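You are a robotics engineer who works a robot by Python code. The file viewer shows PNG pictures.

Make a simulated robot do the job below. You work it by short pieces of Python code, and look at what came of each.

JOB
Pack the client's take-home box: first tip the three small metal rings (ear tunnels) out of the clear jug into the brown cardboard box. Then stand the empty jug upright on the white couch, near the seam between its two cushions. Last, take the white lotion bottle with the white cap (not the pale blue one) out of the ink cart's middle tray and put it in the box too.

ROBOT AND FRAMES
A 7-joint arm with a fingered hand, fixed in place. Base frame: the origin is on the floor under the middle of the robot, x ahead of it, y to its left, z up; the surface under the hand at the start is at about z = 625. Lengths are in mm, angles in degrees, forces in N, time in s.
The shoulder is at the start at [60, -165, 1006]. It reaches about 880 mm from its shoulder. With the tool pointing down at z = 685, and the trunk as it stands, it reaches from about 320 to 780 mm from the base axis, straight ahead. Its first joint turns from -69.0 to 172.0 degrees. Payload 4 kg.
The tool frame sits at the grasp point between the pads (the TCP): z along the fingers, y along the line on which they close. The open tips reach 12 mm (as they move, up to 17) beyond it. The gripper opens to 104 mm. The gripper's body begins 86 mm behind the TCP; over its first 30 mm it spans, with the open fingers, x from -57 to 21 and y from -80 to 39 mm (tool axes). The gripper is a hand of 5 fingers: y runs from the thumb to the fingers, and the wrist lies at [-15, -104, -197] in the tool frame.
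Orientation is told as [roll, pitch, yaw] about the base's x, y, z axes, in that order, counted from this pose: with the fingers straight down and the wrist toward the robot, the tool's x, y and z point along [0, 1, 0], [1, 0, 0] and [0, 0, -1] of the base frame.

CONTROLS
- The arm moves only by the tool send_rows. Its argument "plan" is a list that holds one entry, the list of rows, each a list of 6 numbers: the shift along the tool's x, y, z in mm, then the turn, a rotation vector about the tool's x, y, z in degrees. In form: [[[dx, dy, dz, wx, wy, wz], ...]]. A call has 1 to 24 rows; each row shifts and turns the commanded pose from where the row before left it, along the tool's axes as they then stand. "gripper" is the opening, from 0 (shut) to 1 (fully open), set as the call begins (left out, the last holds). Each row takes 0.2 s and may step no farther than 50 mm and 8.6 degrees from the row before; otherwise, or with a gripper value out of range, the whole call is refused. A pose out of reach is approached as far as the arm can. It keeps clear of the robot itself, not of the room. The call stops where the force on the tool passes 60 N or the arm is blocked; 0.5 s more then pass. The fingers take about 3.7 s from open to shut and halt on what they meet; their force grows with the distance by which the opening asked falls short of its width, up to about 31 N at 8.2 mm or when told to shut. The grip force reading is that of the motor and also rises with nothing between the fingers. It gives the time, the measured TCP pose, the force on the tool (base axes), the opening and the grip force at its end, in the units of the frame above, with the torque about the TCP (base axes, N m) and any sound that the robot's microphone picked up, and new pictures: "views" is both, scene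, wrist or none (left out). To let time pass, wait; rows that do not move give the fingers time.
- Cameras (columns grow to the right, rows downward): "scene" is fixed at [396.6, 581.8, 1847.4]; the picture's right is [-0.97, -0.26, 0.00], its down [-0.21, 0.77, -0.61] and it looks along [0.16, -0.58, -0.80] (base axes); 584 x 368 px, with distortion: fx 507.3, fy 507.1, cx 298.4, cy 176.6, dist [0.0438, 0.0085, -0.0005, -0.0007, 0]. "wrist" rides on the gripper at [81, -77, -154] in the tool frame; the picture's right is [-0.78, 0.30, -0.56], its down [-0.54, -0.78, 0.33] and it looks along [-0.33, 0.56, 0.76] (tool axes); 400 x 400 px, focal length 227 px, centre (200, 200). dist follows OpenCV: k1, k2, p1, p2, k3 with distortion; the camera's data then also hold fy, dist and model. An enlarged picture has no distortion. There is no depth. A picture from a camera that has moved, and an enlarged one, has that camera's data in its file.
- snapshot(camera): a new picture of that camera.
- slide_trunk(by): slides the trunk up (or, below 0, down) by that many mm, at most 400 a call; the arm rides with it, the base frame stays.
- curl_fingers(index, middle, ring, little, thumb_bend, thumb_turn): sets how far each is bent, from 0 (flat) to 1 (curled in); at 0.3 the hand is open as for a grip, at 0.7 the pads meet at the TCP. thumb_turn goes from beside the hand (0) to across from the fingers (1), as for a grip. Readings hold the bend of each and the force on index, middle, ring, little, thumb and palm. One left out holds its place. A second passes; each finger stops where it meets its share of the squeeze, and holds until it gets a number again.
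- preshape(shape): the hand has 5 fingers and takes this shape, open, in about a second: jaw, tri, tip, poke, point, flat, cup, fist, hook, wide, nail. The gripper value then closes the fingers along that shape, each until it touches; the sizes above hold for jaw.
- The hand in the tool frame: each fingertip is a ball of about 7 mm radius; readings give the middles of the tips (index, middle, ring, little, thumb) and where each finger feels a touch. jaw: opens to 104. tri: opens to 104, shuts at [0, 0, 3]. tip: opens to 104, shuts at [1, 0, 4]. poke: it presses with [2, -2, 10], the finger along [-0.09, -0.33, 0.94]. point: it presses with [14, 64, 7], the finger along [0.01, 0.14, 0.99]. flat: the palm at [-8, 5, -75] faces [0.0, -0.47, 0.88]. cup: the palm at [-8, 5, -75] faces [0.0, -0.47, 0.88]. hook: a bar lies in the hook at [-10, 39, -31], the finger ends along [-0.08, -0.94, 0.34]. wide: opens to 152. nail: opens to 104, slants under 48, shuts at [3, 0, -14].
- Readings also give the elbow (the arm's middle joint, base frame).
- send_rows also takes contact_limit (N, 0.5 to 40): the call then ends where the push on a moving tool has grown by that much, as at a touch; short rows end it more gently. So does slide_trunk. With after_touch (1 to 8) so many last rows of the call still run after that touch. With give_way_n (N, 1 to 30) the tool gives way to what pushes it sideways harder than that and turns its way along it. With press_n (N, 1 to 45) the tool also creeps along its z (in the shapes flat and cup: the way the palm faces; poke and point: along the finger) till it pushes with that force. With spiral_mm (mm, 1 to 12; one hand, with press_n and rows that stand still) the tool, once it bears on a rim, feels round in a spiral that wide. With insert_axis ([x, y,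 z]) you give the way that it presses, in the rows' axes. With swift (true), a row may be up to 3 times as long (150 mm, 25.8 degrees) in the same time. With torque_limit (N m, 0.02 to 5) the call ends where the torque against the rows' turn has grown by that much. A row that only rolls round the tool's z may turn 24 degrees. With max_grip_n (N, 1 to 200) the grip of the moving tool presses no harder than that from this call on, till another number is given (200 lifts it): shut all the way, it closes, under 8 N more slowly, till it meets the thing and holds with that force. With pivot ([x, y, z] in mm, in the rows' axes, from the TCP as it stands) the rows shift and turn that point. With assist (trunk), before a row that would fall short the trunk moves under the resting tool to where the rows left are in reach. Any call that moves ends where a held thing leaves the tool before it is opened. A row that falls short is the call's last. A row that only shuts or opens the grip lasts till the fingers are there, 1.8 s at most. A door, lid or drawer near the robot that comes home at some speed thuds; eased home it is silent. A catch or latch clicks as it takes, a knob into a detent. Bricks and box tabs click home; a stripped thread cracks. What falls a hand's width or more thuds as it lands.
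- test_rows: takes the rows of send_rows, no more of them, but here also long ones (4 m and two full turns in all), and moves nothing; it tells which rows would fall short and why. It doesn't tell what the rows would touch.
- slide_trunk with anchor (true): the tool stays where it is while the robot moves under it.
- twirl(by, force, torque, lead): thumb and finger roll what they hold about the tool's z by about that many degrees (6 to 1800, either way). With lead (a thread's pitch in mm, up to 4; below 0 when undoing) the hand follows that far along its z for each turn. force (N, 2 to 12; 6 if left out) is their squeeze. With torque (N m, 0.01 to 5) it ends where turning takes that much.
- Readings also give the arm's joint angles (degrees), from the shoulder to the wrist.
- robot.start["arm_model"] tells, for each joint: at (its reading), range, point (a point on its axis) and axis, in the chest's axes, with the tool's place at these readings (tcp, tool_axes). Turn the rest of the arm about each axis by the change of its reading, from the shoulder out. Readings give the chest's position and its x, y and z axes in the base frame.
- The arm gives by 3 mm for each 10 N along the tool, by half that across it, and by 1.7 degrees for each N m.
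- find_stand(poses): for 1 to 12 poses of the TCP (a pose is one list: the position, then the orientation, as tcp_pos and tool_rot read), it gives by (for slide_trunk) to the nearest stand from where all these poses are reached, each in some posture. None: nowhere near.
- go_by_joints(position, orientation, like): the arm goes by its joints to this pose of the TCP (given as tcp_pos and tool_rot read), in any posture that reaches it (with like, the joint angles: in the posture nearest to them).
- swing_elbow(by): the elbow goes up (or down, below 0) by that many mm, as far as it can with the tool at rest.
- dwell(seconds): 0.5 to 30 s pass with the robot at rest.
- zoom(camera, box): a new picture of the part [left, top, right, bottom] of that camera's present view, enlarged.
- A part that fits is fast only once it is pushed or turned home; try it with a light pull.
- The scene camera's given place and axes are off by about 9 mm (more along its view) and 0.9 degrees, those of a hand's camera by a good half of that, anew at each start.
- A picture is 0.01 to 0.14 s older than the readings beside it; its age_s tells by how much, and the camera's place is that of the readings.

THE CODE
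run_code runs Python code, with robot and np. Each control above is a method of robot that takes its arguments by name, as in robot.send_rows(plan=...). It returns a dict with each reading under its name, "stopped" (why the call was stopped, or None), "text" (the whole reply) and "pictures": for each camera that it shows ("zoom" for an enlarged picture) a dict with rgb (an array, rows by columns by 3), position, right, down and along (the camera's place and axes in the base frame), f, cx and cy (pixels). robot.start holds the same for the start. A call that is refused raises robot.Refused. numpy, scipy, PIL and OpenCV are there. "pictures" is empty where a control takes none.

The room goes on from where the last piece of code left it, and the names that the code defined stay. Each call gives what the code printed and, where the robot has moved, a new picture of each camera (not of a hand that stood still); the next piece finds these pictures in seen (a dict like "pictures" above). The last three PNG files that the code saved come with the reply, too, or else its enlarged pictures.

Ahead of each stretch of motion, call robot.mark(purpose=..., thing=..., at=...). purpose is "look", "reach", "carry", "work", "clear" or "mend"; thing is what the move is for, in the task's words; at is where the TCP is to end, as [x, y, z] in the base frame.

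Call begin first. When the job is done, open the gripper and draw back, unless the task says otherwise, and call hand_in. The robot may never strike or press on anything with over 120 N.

Request:
begin()

```text
The code runs in /workdir/runs/start0.
time_s: 0.0
tcp_pos: [601.9, -169.6, 858.1]
tool_rot: [0.1, 0.0, 0.0]
ft_force: [0.1, 0.8, 0.8]
moment: [0.01, 0.01, -0.01]
gripper_width: 103.9
finger_force: 0.1
shape: jaw
bend: [0.3, 0.3, 0.3, 0.3, 0.3, 0.97]
finger forces: [0.0, 0.0, 0.0, 0.0, 0.0, 0.0]
fingertips: [[6.3, 58.1, 3.0], [-11.0, 59.2, 3.5], [-28.6, 58.7, -0.4], [-43.2, 57.2, -18.3], [0.4, -59.2, 2.2]]
joint angles: [69.5, 46.1, -53.3, 103.9, -127.6, 88.8, -134.6]
elbow: [296.7, -398.1, 930.7]
trunk travel left (down, up): [-501.0, 409.0]
chest position: [2.3, -2.9, 1005.9]
chest axes: [[1.0, 0.0, -0.0027], [0.0, 1.0, 0.0028], [0.0027, -0.0028, 1.0]]
at 0 s; pictures: scene, wrist
```

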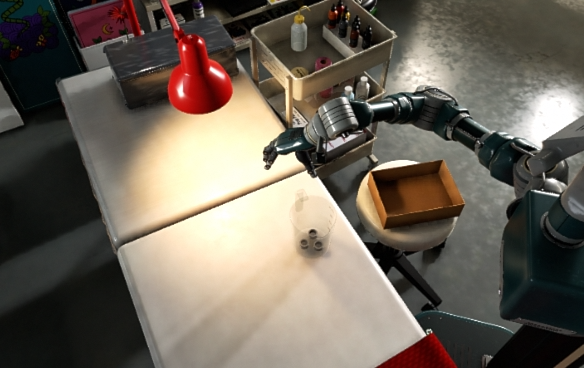

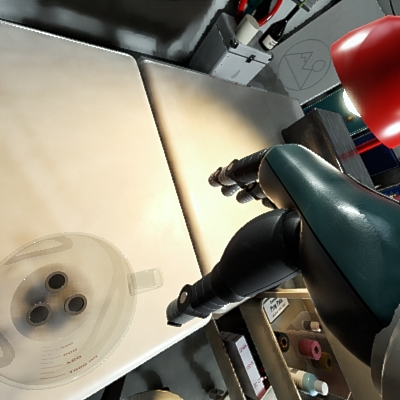

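```python
from PIL import Image
import json
print(robot.start.keys())
print(robot.start['arm_model'])
for k,v in robot.start['pictures'].items():
    print(k,{a:b for a,b in v.items() if a!='rgb'})
z1=robot.zoom(camera='scene',box=[270,170,360,270])
z2=robot.zoom(camera='scene',box=[240,0,420,180])
z3=robot.zoom(camera='scene',box=[340,140,490,270])
for i,z in enumerate([z1,z2,z3]):
    p=z['pictures']['zoom']; print({a:b for a,b in p.items() if a!='rgb'},p['rgb'].shape)
    Image.fromarray(p['rgb']).save(f'z{i}.png')
```

```text
dict_keys(['stopped', 'text', 'time_s', 'tcp_pos', 'tool_rot', 'ft_force', 'moment', 'gripper_width', 'finger_force', 'shape', 'bend', 'finger forces', 'fingertips', 'joint angles', 'elbow', 'trunk travel left (down, up)', 'chest position', 'chest axes', 'pictures', 'arm_model'])
{'at': [69.48, 46.11, -53.3, 103.91, -127.56, 88.78, -134.6], 'range': [[-66.0, 170.0], [-23.0, 147.0], [-147.0, 147.0], [2.0, 144.0], [-164.0, 164.0], [-115.0, 115.0], [-172.0, 172.0]], 'point': [[57.3, -92.2, 0.3], [57.3, -162.2, 0.5], [123.6, -235.8, -23.9], [293.2, -396.3, -73.7], [368.0, -334.6, -35.1], [492.3, -179.2, 52.9], [525.6, -179.4, 9.1]], 'axis': [[0.0, -1.0, 0.0028], [-0.3479, -0.0026, -0.9375], [0.6499, -0.7214, -0.2392], [-0.1248, -0.4118, 0.9027], [0.5715, 0.7139, 0.4047], [-0.5668, 0.7, -0.4343], [0.6054, -0.0037, -0.7959]], 'slides': [False, False, False, False, False, False, False], 'tcp': [597.7, -165.1, -143.9], 'tool_axes': [[-0.0001, 1.0, -0.0047], [1.0, 0.0001, 0.0045], [0.0045, -0.0047, -1.0]]}
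scene {'position': array([ 396.6,  581.8, 1847.4]), 'right': array([-0.9657, -0.2598,  0.    ]), 'down': array([-0.2067,  0.7683, -0.6058]), 'along': array([ 0.1574, -0.585 , -0.7956]), 'f': 507.3, 'cx': 298.4, 'cy': 176.6, 'fy': 507.1, 'dist': array([ 0.0438,  0.0085, -0.0005, -0.0007,  0.    ]), 'model': 'radial', 'age_s': 0.044}
wrist {'position': array([ 524.6,  -87.7, 1012.8]), 'right': array([ 0.298 , -0.7754,  0.5567]), 'down': array([-0.7765, -0.5361, -0.3312]), 'along': array([ 0.5553, -0.3336, -0.7618]), 'f': 227.0, 'cx': 200.0, 'cy': 200.0, 'age_s': 0.034}
{'position': array([ 396.6,  581.8, 1847.4]), 'right': array([-0.9657, -0.2598,  0.    ]), 'down': array([-0.2067,  0.7683, -0.6058]), 'along': array([ 0.1574, -0.585 , -0.7956]), 'f': 1890.1, 'cx': 230.1, 'cy': 24.6, 'age_s': 0.044} (372, 584, 3)
{'position': array([ 396.6,  581.8, 1847.4]), 'right': array([-0.9657, -0.2598,  0.    ]), 'down': array([-0.2067,  0.7683, -0.6058]), 'along': array([ 0.1574, -0.585 , -0.7956]), 'f': 1054.7, 'cx': 226.4, 'cy': 365.1, 'age_s': 0.044} (372, 584, 3)
{'position': array([ 396.6,  581.8, 1847.4]), 'right': array([-0.9657, -0.2598,  0.    ]), 'down': array([-0.2067,  0.7683, -0.6058]), 'along': array([ 0.1574, -0.585 , -0.7956]), 'f': 1454.0, 'cx': -40.7, 'cy': 104.7, 'age_s': 0.044} (372, 584, 3)
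at 0 s; pictures: z0.png, z1.png, z2.png
```

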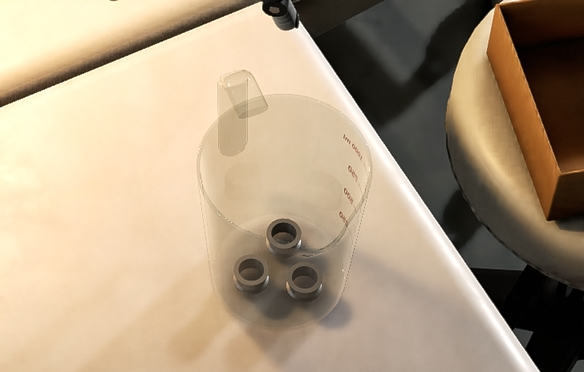

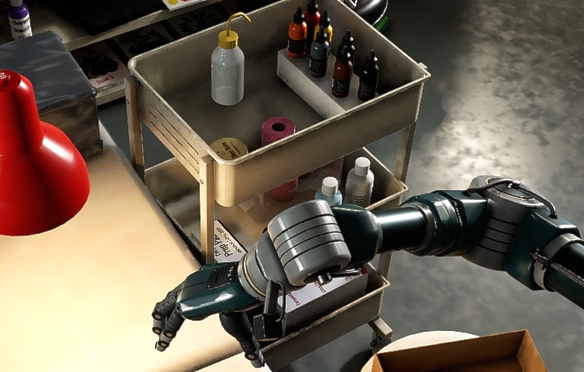

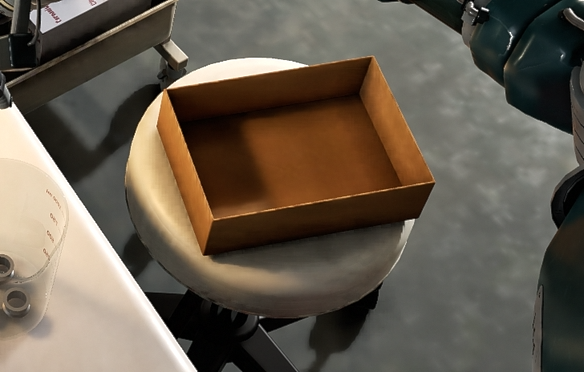

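```python
import cv2
from scipy.spatial.transform import Rotation as Rot
np.set_printoptions(precision=2,suppress=True,linewidth=150)
def ray(p,u,v):
    if 'dist' in p:
        K=np.array([[p['f'],0,p['cx']],[0,p.get('fy',p['f']),p['cy']],[0,0,1]])
        x,y=cv2.undistortPoints(np.array([[[u,v]]],float),K,np.array(p['dist']))[0,0]
    else:
        x=(u-p['cx'])/p['f'];y=(v-p['cy'])/p['f']
    d=np.array(p['right'])*x+np.array(p['down'])*y+np.array(p['along'])
    return np.array(p['position'],float),d/np.linalg.norm(d)
def atz(p,u,v,z):
    o,d=ray(p,u,v); return o+d*(z-o[2])/d[2]
def proj(p,X):
    X=np.atleast_2d(X)-p['position']
    x=X@p['right'];y=X@p['down'];z=X@p['along']
    x=x/z;y=y/z
    if 'dist' in p:
        k1,k2,p1,p2,k3=p['dist'];r2=x*x+y*y;s=1+k1*r2+k2*r2**2
        x,y=x*s+2*p1*x*y+p2*(r2+2*x*x),y*s+p1*(r2+2*y*y)+2*p2*x*y
    return np.c_[x*p['f']+p['cx'],y*p.get('fy',p['f'])+p['cy']]
def tri(*obs):
    A=np.zeros((3,3));b=np.zeros(3);rs=[ray(*o) for o in obs]
    for o,d in rs:
        M=np.eye(3)-np.outer(d,d);A+=M;b+=M@o
    X=np.linalg.solve(A,b)
    return X,[round(float(np.linalg.norm(np.cross(X-o,d))),1) for o,d in rs]
def zoom(cam,box,name=None,scale=1):
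    p=robot.zoom(camera=cam,box=box)['pictures']['zoom']
    if name:
        im=Image.fromarray(p['rgb'])
        if scale!=1: im=im.resize((int(im.width*scale),int(im.height*scale)),Image.LANCZOS)
        im.save(name)
    return p
S_jug=z1['pictures']['zoom'];S_cart=z2['pictures']['zoom'];S_box=z3['pictures']['zoom']
S0=robot.start['pictures']['scene'];W0=robot.start['pictures']['wrist']
W_jug=zoom('wrist',[0,220,180,400],'a.png',2)
W_cart=zoom('wrist',[220,270,350,400],'b.png',2)
S_bot=zoom('scene',[305,55,402,117],'c.png',2)
```

```text
at 0 s; pictures: a.png, b.png, c.png
```

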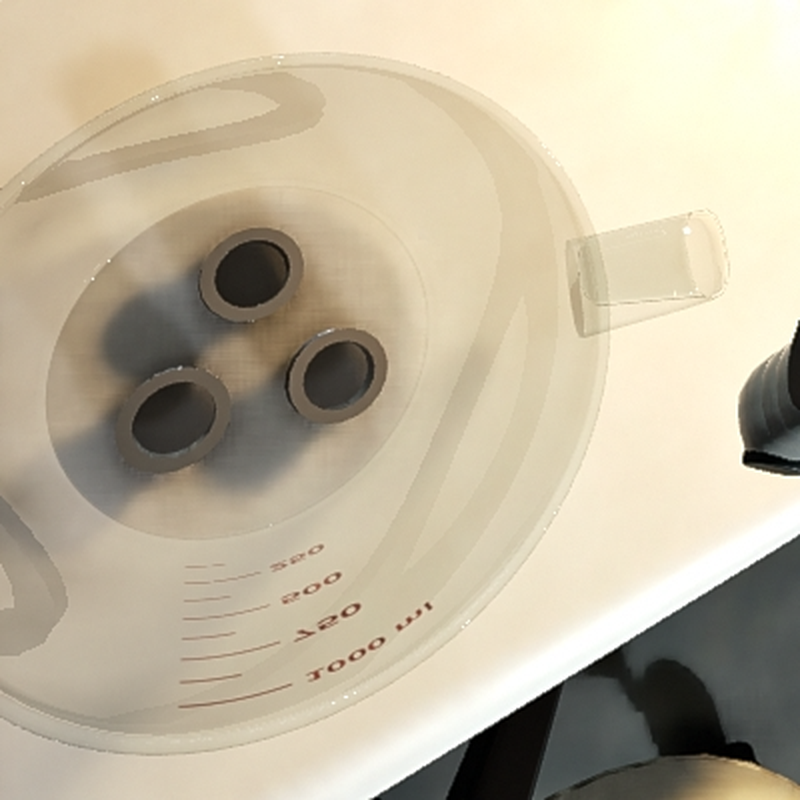

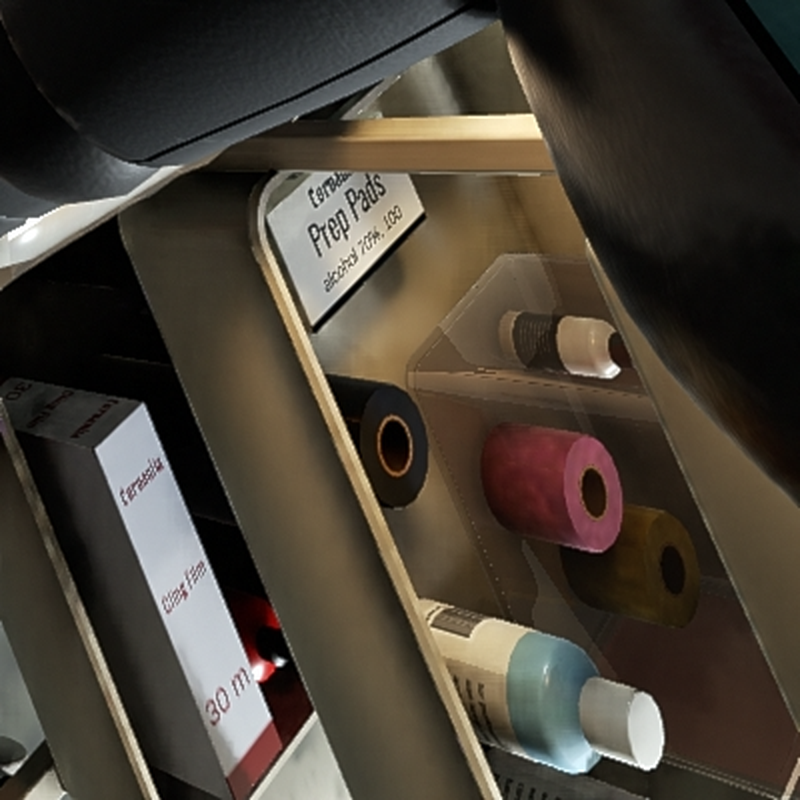

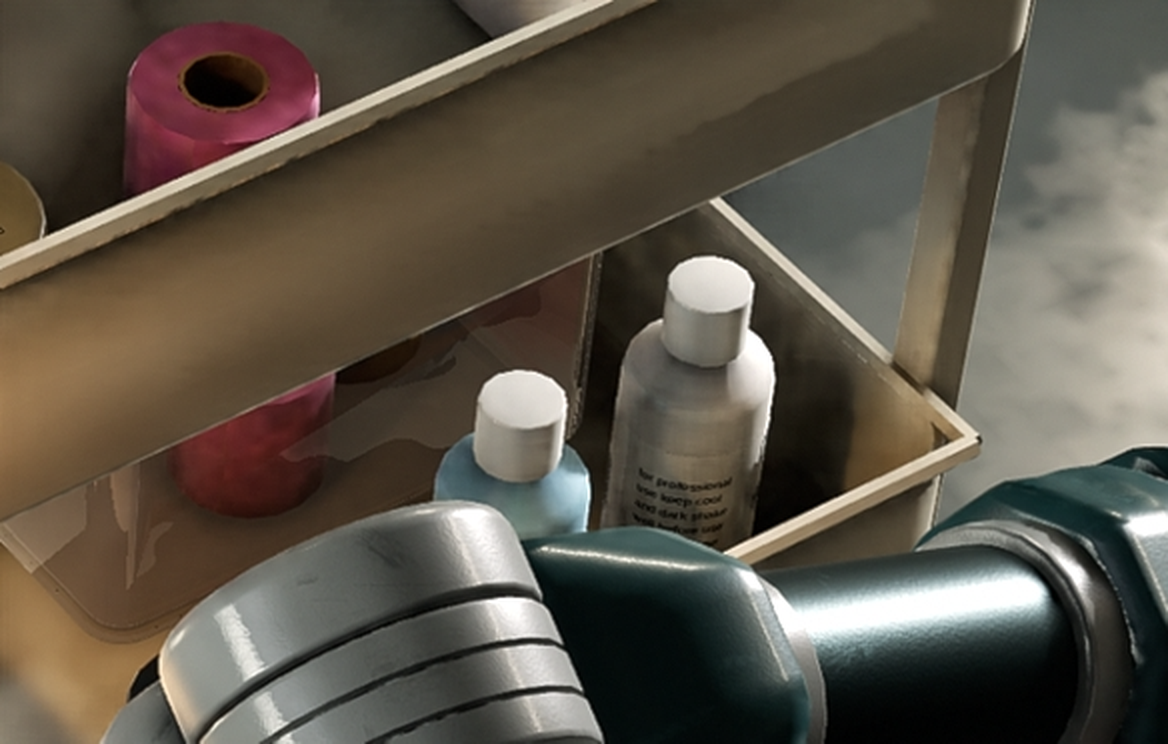

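```python
for s,w in [((284,234),(337,375)),((251,271),(252,273)),((304,280),(174,418))]:
    print('ring',tri((S_jug,*s),(W_jug,w[0]/2,w[1]/2)))
print('handle top outer',tri((S_jug,233,73),(W_jug,718/2,250/2)))
print('handle top inner',tri((S_jug,251,106),(W_jug,575/2,272/2)))
print('blue cap',tri((S_bot,521/2,398/2),(W_cart,646/2,731/2)))
print('seam near',atz(S0,307,172,625),atz(S0,118,248,625), atz(W0,140,58,625),atz(W0,205,280,625))
for uv in [(330,200),(400,300),(425,335),(150,360),(58,80),(240,62)]: print(uv,atz(S0,*uv,625))
S_jug2=zoom('scene',[283,183,343,263],'a.png',3)
im=Image.fromarray(S0['rgb']).resize((584*3,368*3),Image.LANCZOS);im.save('b.png')
im=Image.fromarray(W0['rgb']).resize((1200,1200),Image.LANCZOS);im.save('c.png')
```

```text
ring (array([ 541.64, -135.51,  629.58]), [6.1, 6.1])
ring (array([557.88, -98.38, 628.55]), [5.6, 5.6])
ring (array([ 517.58, -101.48,  630.44]), [6.5, 6.5])
handle top outer (array([ 603.42, -206.73,  714.67]), [3.6, 3.6])
handle top inner (array([ 575.89, -159.21,  748.88]), [4.9, 4.9])
blue cap (array([ 568.49, -744.68,  615.86]), [4.0, 4.0])
seam near [ 617.69 -340.87  625.  ] [1048.45   46.15  625.  ] [1056.36   26.53  625.  ] [ 653.62 -329.27  625.  ]
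(330, 200) [ 526.79 -257.92  625.  ]
(400, 300) [285.78  -2.59 625.  ]
(425, 335) [214.77  71.12 625.  ]
(150, 360) [834.76 298.73 625.  ]
(58, 80) [1558.67 -508.27  625.  ]
(240, 62) [ 980.26 -768.73  625.  ]
at 0 s; pictures: a.png, b.png, c.png
```

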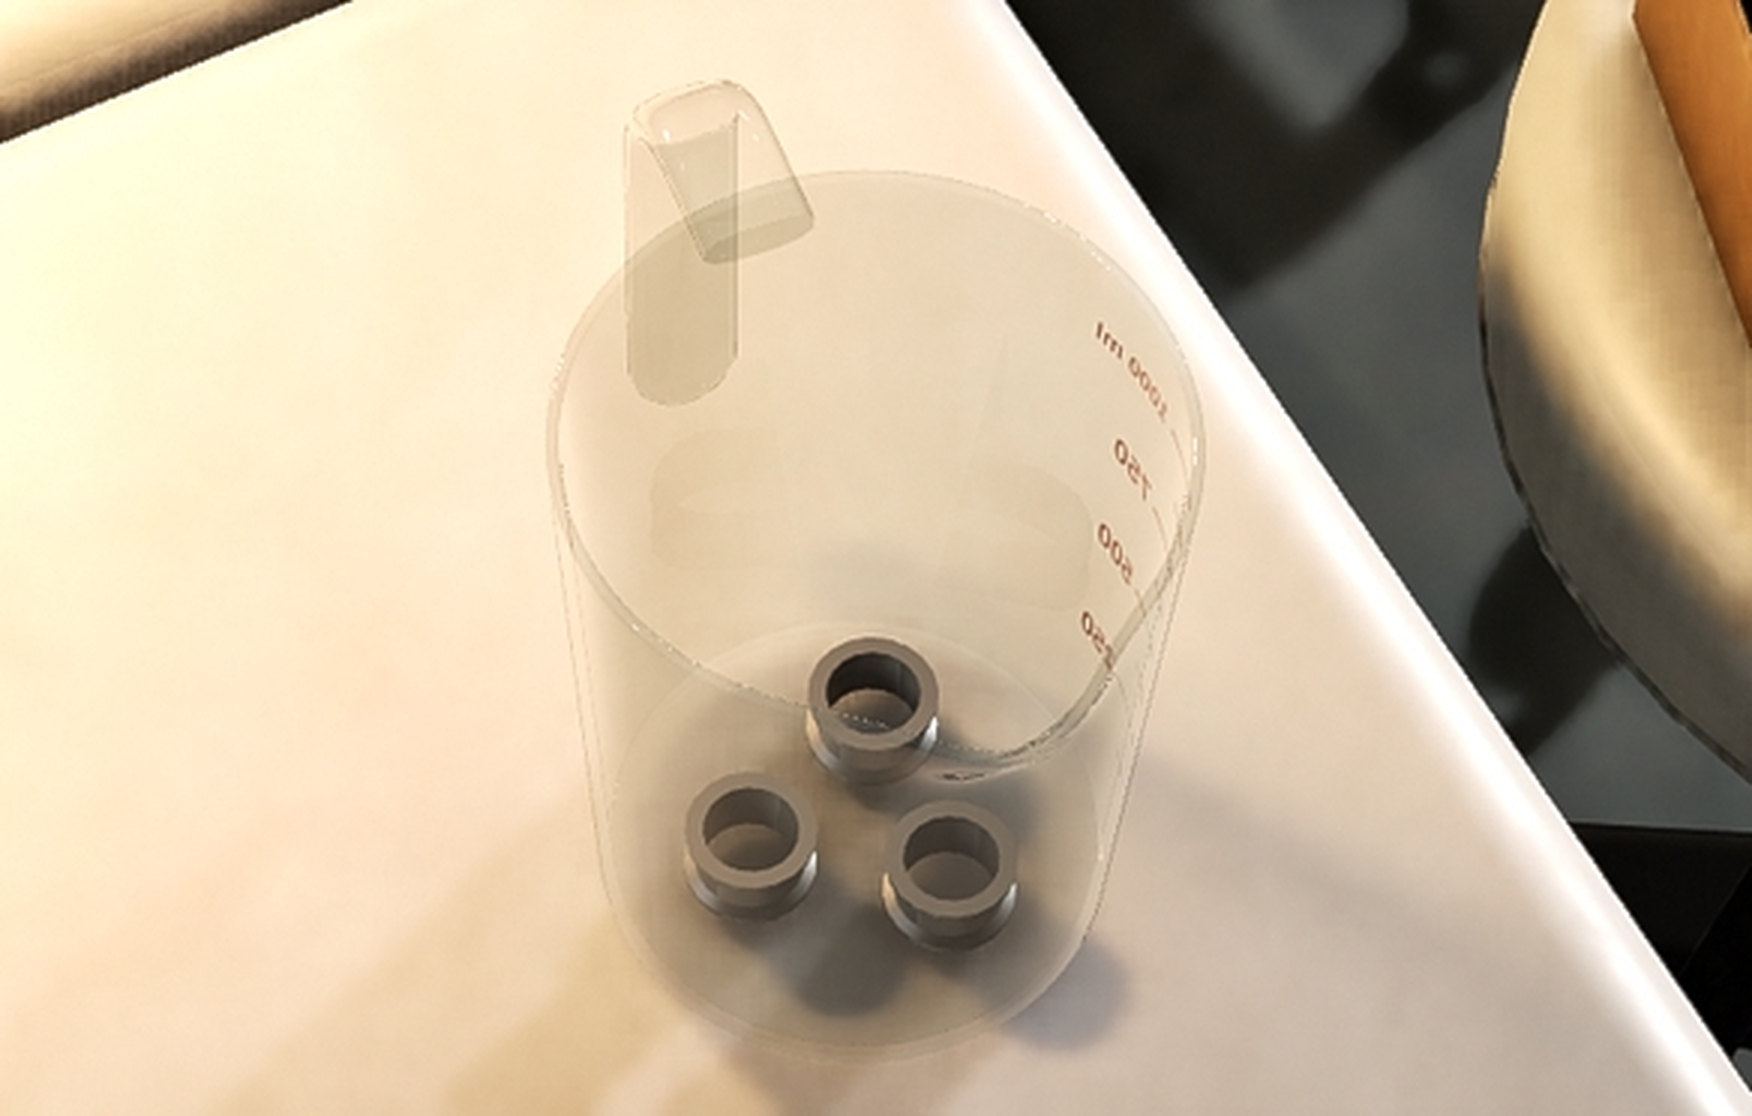

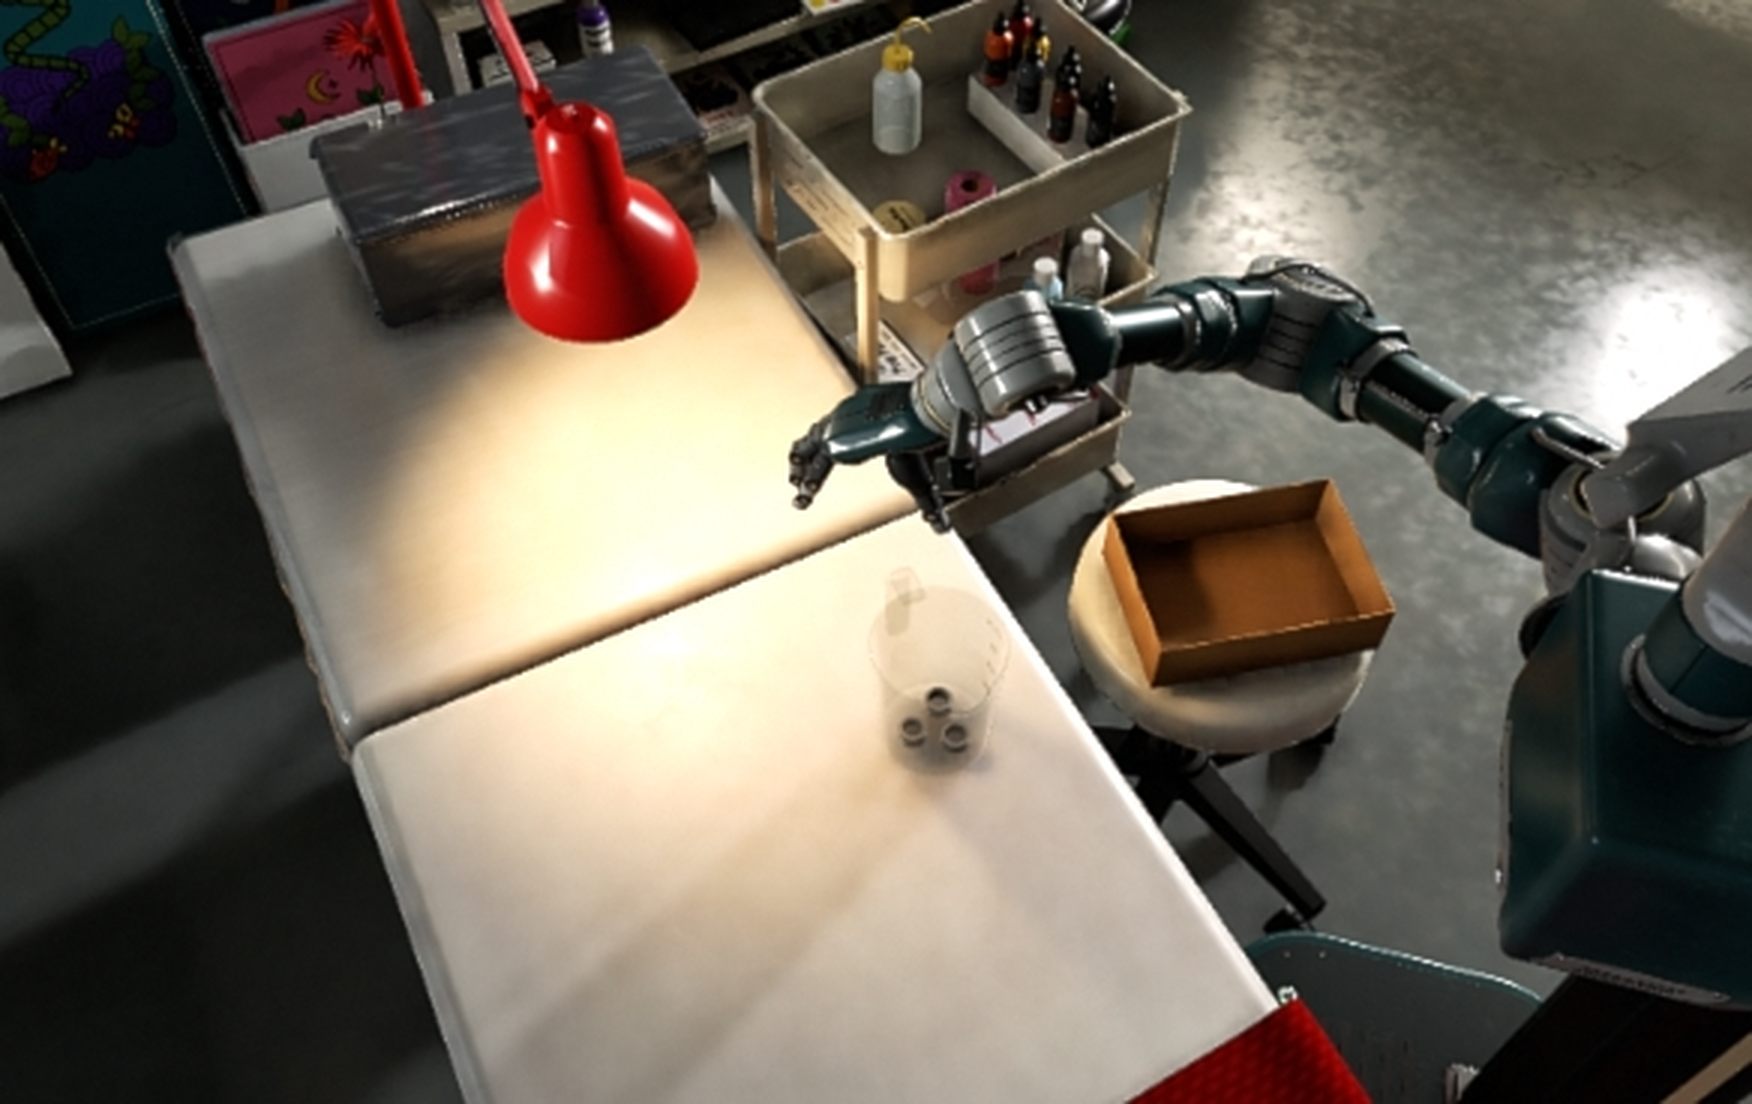

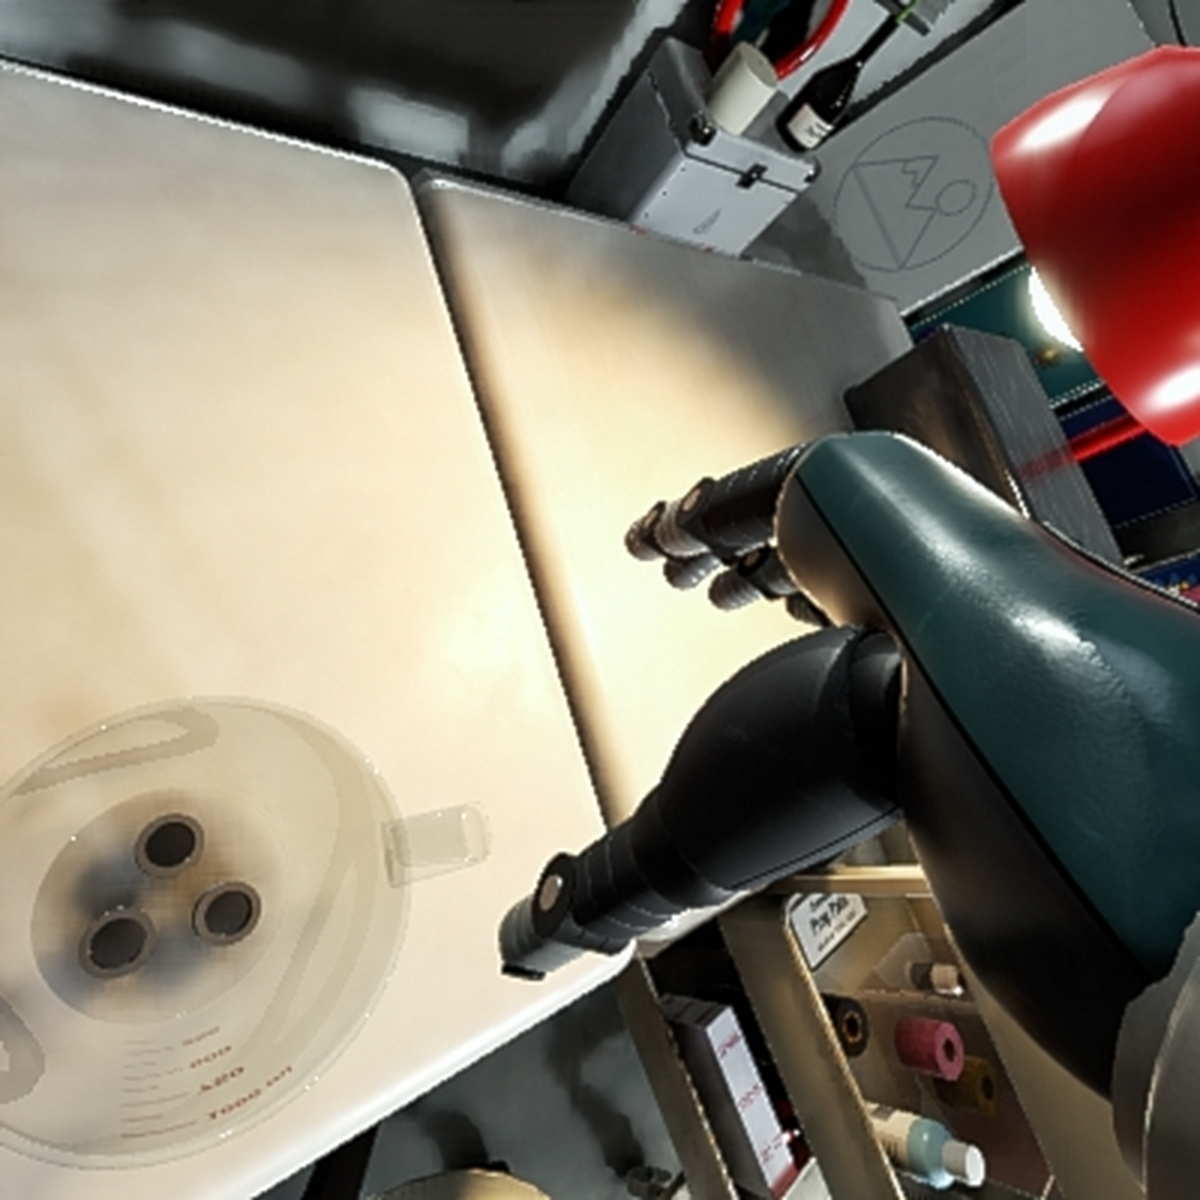

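```python
from PIL import ImageDraw
R0=np.array([[0,1,0],[1,0,0],[0,0,-1]],float).T
def rpy2R(r): return Rot.from_euler('xyz',r,degrees=True).as_matrix()@R0
def R2rpy(R): return Rot.from_matrix(R@R0.T).as_euler('xyz',degrees=True)
st=robot.start
def tips(r): return np.array(r['tcp_pos'])+np.array(r['fingertips'])@rpy2R(r['tool_rot']).T
def draw(p,pts=(),name='a.png',scale=2,lines=(),r=3):
    im=Image.fromarray(p['rgb']).resize((p['rgb'].shape[1]*scale,p['rgb'].shape[0]*scale),Image.LANCZOS);d=ImageDraw.Draw(im)
    if len(pts):
        for u,v in (proj(p,np.array(pts)))*scale: d.ellipse([u-r,v-r,u+r,v+r],outline=(0,255,0))
    for L in lines:
        d.line([tuple(x) for x in proj(p,np.array(L))*scale],fill=(255,0,0))
    im.save(name)
S_hand=zoom('scene',[250,125,335,185])
W_f=zoom('wrist',[200,140,280,220])
W_t=zoom('wrist',[150,265,230,345])
T0=tips(st)
draw(S_hand,T0,'a.png');draw(W_f,T0,'b.png');draw(W_t,T0,'c.png')
print(proj(S_hand,T0)*2,proj(W_f,T0)*2,proj(W_t,T0)*2)
```

```text
[[354.6  511.36]
 [374.04 447.43]
 [400.39 371.25]
 [425.04 262.92]
 [928.32 606.51]] [[ 115.07  472.53]
 [ 245.9   562.16]
 [ 397.6   646.94]
 [ 629.58  680.79]
 [-271.63 1781.5 ]] [[ 615.07 -777.47]
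 [ 745.9  -687.84]
 [ 897.6  -603.06]
 [1129.58 -569.21]
 [ 228.37  531.5 ]]
at 0 s; pictures: a.png, b.png, c.png
```

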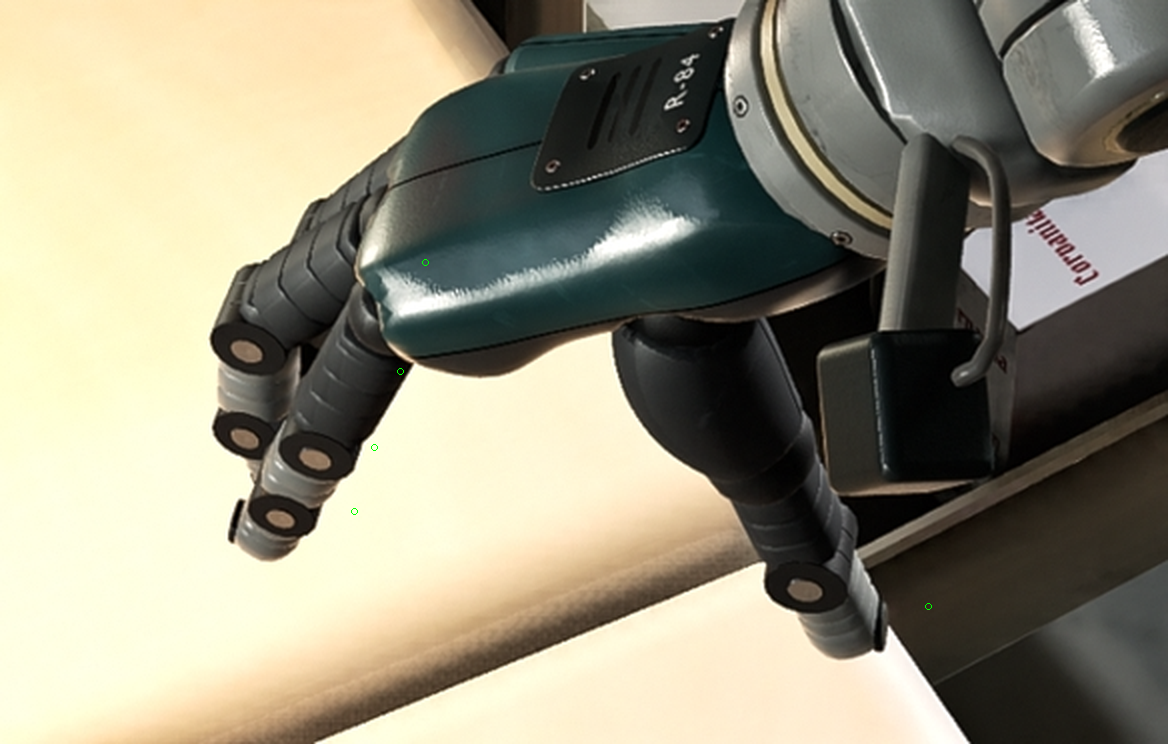

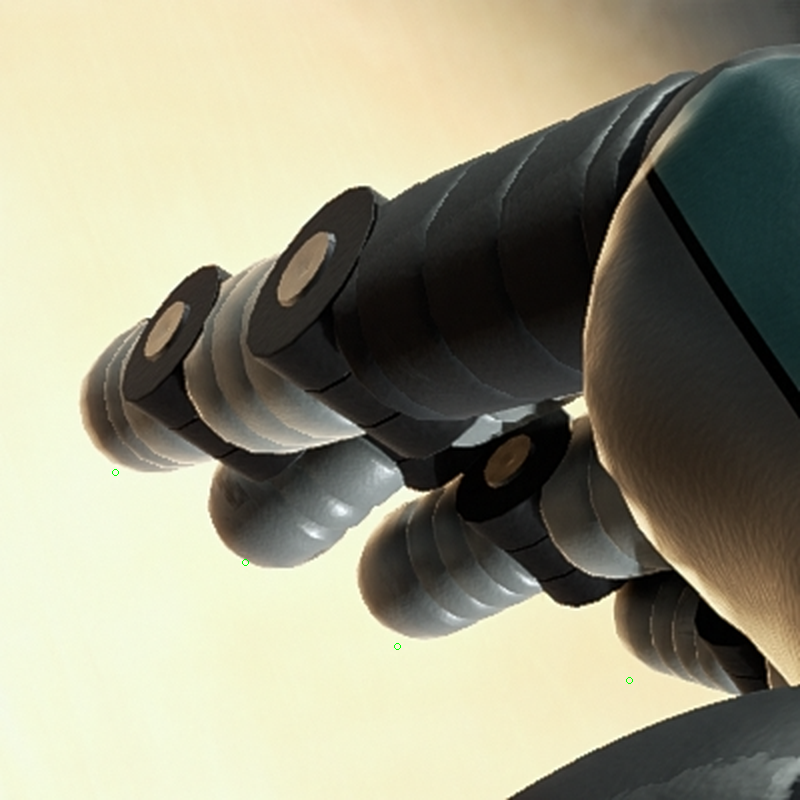

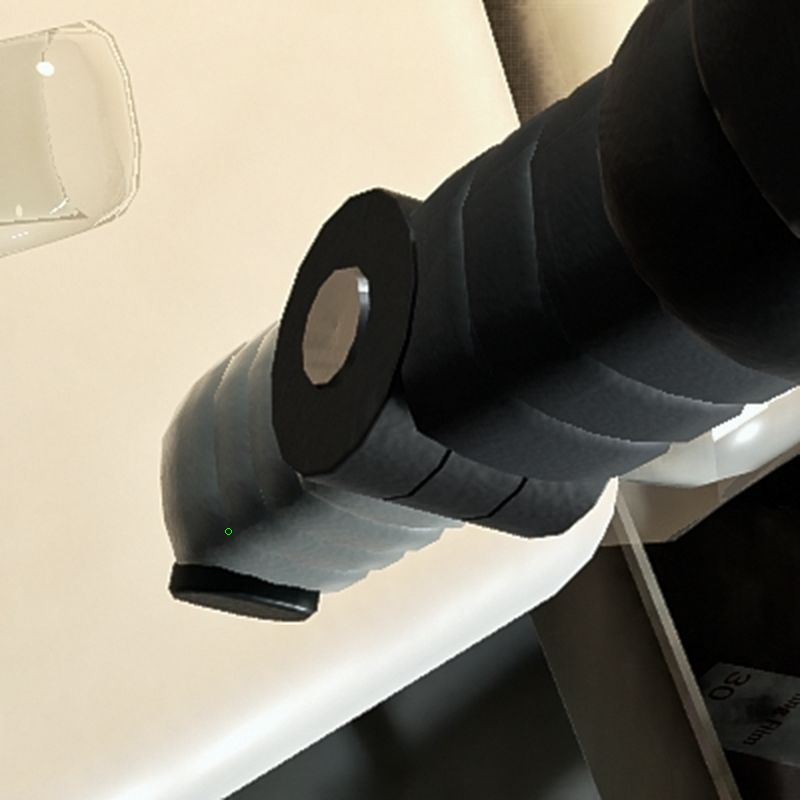

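```python
from scipy.optimize import least_squares
CAL={'s':np.zeros(6),'w':np.zeros(6)}
def kind(p): return 's' if np.linalg.norm(np.array(p['position'])-[396.6,581.8,1847.4])<1 else 'w'
def C(p,cal=None):
    if p.get('cor'): return p
    c=(cal or CAL)[kind(p)]
    M=np.array([p['right'],p['down'],p['along']]).T
    q=dict(p);q['position']=np.array(p['position'])+M@c[:3]
    M2=M@Rot.from_rotvec(np.radians(c[3:])).as_matrix()
    q['right'],q['down'],q['along']=M2.T;q['cor']=True
    return q
KNOWN=[(S_hand,268/2,527/2,T0[0],0.8),(S_hand,841/2,618/2,T0[4],0.8),
 (W_f,75,201,T0[0],0.7),(W_f,277/2,251,T0[1],0.7),(W_f,213,571/2,T0[2],0.7),(W_f,341,304,T0[3],1.2),(W_t,139,239,T0[4],1)]
SH={'r1':([(S_jug2,873/3,692/3),(W_jug,337/2,375/2)],0.5),'r2':([(S_jug2,751/3,829/3),(W_jug,252/2,273/2)],0.5),'r3':([(S_jug2,951/3,858/3),(W_jug,174/2,418/2)],0.5),
 'bcap':([(S_bot,521/2,398/2),(W_cart,646/2,731/2)],0.7),
 'hin':([(S_jug2,757/3,222/3),(W_jug,575/2,272/2)],2),
 'far':([(S0,357/3,745/3),(W0,402/3,172/3)],8)}
def BA(verbose=True):
    names=list(SH)
    X0=[tri(*SH[n][0])[0] for n in names]
    def res(x):
        cal={'s':x[:6],'w':x[6:12]};r=list(x[:6]/[5,5,9,.55,.55,.55])+list(x[6:12]/[3,3,5,.35,.35,.35])
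        def e(p,u,v,X,s):
            q=C(p,cal);d=(X-q['position'])@q['along']
            return list((proj(q,X)[0]-[u,v])*d/q['f']/s)
        for p,u,v,X,s in KNOWN: r+=e(p,u,v,X,s)
        for i,n in enumerate(names):
            X=x[12+3*i:15+3*i]
            for p,u,v in SH[n][0]: r+=e(p,u,v,X,SH[n][1])
        return np.array(r)
    s=least_squares(res,np.r_[np.zeros(12),np.ravel(X0)])
    CAL['s']=s.x[:6];CAL['w']=s.x[6:12]
    P={n:s.x[12+3*i:15+3*i] for i,n in enumerate(names)}
    if verbose:
        print(CAL,s.cost);print(s.fun)
        for n in P: print(n,P[n])
    return P
P=BA()
# rim circle
rimS=[(548,430),(575,320),(640,240),(870,170),(1000,195),(1130,280),(1195,380),(1205,450),(570,545),(640,640)]
rimW=[(0,210),(100,122),(200,72),(310,52),(420,72),(520,132),(585,220),(609,330),(590,460),(520,580),(400,682),(280,735),(160,755),(60,742)]
def circ(obs,x0):
    def res(x):
        return [np.linalg.norm(atz(C(p),u,v,x[2])[:2]-x[:2])-x[3] for p,u,v in obs]
    s=least_squares(res,x0);return s.x,s.fun
print(circ([(S_jug2,u/3,v/3) for u,v in rimS]+[(W_jug,u/2,v/2) for u,v in rimW],[540,-110,760,60]))
botW=[(46,400),(90,280),(180,208),(290,185),(390,225),(428,320),(390,440),(290,518),(190,540),(90,505)]
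botS=[(610,800),(650,720),(760,640),(870,620),(1000,655),(1090,760),(1100,860),(1030,985),(860,1045),(700,1000),(620,900)]
print(circ([(S_jug2,u/3,v/3) for u,v in botS]+[(W_jug,u/2,v/2) for u,v in botW],[540,-110,630,50]))
```

```text
{'s': array([4.81, 0.58, 0.72, 0.15, 0.56, 0.22]), 'w': array([-2.46,  4.29,  2.89, -0.56, -0.14,  0.3 ])} 7.990237150213208
[ 0.96  0.12  0.08  0.27  1.01  0.4  -0.82  1.43  0.58 -1.59 -0.39  0.85  0.17 -0.17  0.47  0.33 -0.43  0.15  0.29 -1.02  0.98  1.34 -0.99  0.29
 -0.41 -0.96  0.18  0.01  0.02 -0.16 -0.08 -0.01 -0.02  0.07 -0.2   0.01 -0.01  0.17 -0.12 -0.05 -0.06  0.1  -0.46 -0.15 -0.19  0.39 -0.08 -0.18
 -0.18  0.06]
r1 [ 529.8  -135.08  643.11]
r2 [545.75 -99.4  642.25]
r3 [ 506.67 -103.09  642.06]
bcap [ 556.46 -804.35  572.61]
hin [ 560.95 -153.27  768.92]
far [1034.01   31.19  618.65]
(array([ 527.5 , -113.58,  766.45,   60.17]), array([-0.33,  0.81,  1.53, -0.05, -0.68, -1.06, -0.32, -0.65, -0.14,  0.28, -1.03,  0.  ,  0.88,  1.01, -0.51, -1.61, -1.27, -0.56,  1.15,  1.29,
        0.49,  0.04,  0.27,  0.47]))
(array([ 527.77, -112.79,  627.86,   48.48]), array([ 0.25, -1.09, -1.37, -0.19,  1.37,  1.01,  0.07, -0.32, -0.67,  0.42,  0.48, -0.43,  0.14,  0.37,  0.4 ,  0.6 , -0.35,  0.38, -0.49, -0.42,
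       -0.17]))
at 0 s; pictures: none, as the robot has not moved
```

```python
def T(*obs): return tri(*[(C(p),u,v) for p,u,v in obs])
print('h outer corner A',T((S_jug2,633/3,108/3),(W_jug,708/2,209/2)))
print('h outer corner B',T((S_jug2,738/3,82/3),(W_jug,726/2,292/2)))
print('h inner A',T((S_jug2,700/3,228/3),(W_jug,567/2,241/2)))
print('h inner B',T((S_jug2,808/3,200/3),(W_jug,582/2,337/2)))
for z in (765,760,750): print(z,[atz(C(S_jug2),u/3,v/3,z) for u,v in [(633,108),(738,82),(700,228),(808,200),(1030,760)]], [atz(C(W_jug),u/2,v/2,z) for u,v in [(708,209),(726,292),(567,241),(582,337)]])
for z in (640,650,660,670,680): print(z,atz(C(S_jug2),682/3,370/3,z),atz(C(W_jug),590/2,272/2,z))
print('box')
for z in (450,500,550,600):
    c=[atz(C(S_box),*uv,z) for uv in [(165,90),(373,56),(435,182),(213,219)]]
    print(z,np.array(c)[:,:2].ravel(),[np.linalg.norm(c[i]-c[i-1]).round() for i in range(4)])
W_st=zoom('wrist',[100,340,220,400],'a.png',3)
S_box2=zoom('scene',[350,150,475,260],'b.png',3)
S_leg=zoom('scene',[350,220,475,320],'c.png',2)
```

```text
h outer corner A (array([ 591.18, -181.78,  755.56]), [0.1, 0.1])
h outer corner B (array([ 575.17, -197.23,  749.66]), [0.7, 0.7])
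h inner A (array([ 568.32, -148.56,  769.4 ]), [1.5, 1.5])
h inner B (array([ 551.4 , -161.48,  767.37]), [0.9, 0.9])
765 [array([ 589.57, -175.24,  765.  ]), array([ 571.94, -186.14,  765.  ]), array([ 570.53, -151.81,  765.  ]), array([ 552.64, -163.1 ,  765.  ]), array([485.93, -56.09, 765.  ])] [array([ 588.49, -178.27,  765.  ]), array([ 572.66, -190.96,  765.  ]), array([ 567.65, -149.51,  765.  ]), array([ 550.8 , -162.24,  765.  ])]
760 [array([ 590.48, -178.73,  760.  ]), array([ 572.77, -189.69,  760.  ]), array([ 571.35, -155.19,  760.  ]), array([ 553.38, -166.53,  760.  ]), array([486.36, -59.04, 760.  ])] [array([ 589.86, -180.11,  760.  ]), array([ 573.7 , -193.06,  760.  ]), array([ 568.59, -150.75,  760.  ]), array([ 551.39, -163.74,  760.  ])]
750 [array([ 592.31, -185.72,  750.  ]), array([ 574.44, -196.78,  750.  ]), array([ 573.01, -161.97,  750.  ]), array([ 554.87, -173.41,  750.  ]), array([487.23, -64.92, 750.  ])] [array([ 592.59, -183.78,  750.  ]), array([ 575.78, -197.25,  750.  ]), array([ 570.46, -153.24,  750.  ]), array([ 552.57, -166.76,  750.  ])]
640 [ 585.94 -201.3   640.  ] [ 585.16 -192.81  640.  ]
650 [ 584.33 -194.82  650.  ] [ 583.44 -189.99  650.  ]
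660 [ 582.72 -188.34  660.  ] [ 581.73 -187.16  660.  ]
670 [ 581.11 -181.86  670.  ] [ 580.02 -184.34  670.  ]
680 [ 579.51 -175.38  680.  ] [ 578.3  -181.52  680.  ]
box
450 [ 416.16 -542.17  174.74 -661.4    88.92 -487.85  331.7  -371.03] [np.float64(191.0), np.float64(269.0), np.float64(194.0), np.float64(269.0)]
500 [ 415.29 -501.97  182.52 -616.93   99.77 -449.6   333.85 -336.96] [np.float64(184.0), np.float64(260.0), np.float64(187.0), np.float64(260.0)]
550 [ 414.43 -461.77  190.29 -572.46  110.62 -411.34  336.01 -302.89] [np.float64(177.0), np.float64(250.0), np.float64(180.0), np.float64(250.0)]
600 [ 413.56 -421.57  198.07 -528.    121.47 -373.09  338.17 -268.82] [np.float64(170.0), np.float64(240.0), np.float64(173.0), np.float64(240.0)]
at 0 s; pictures: a.png, b.png, c.png
```

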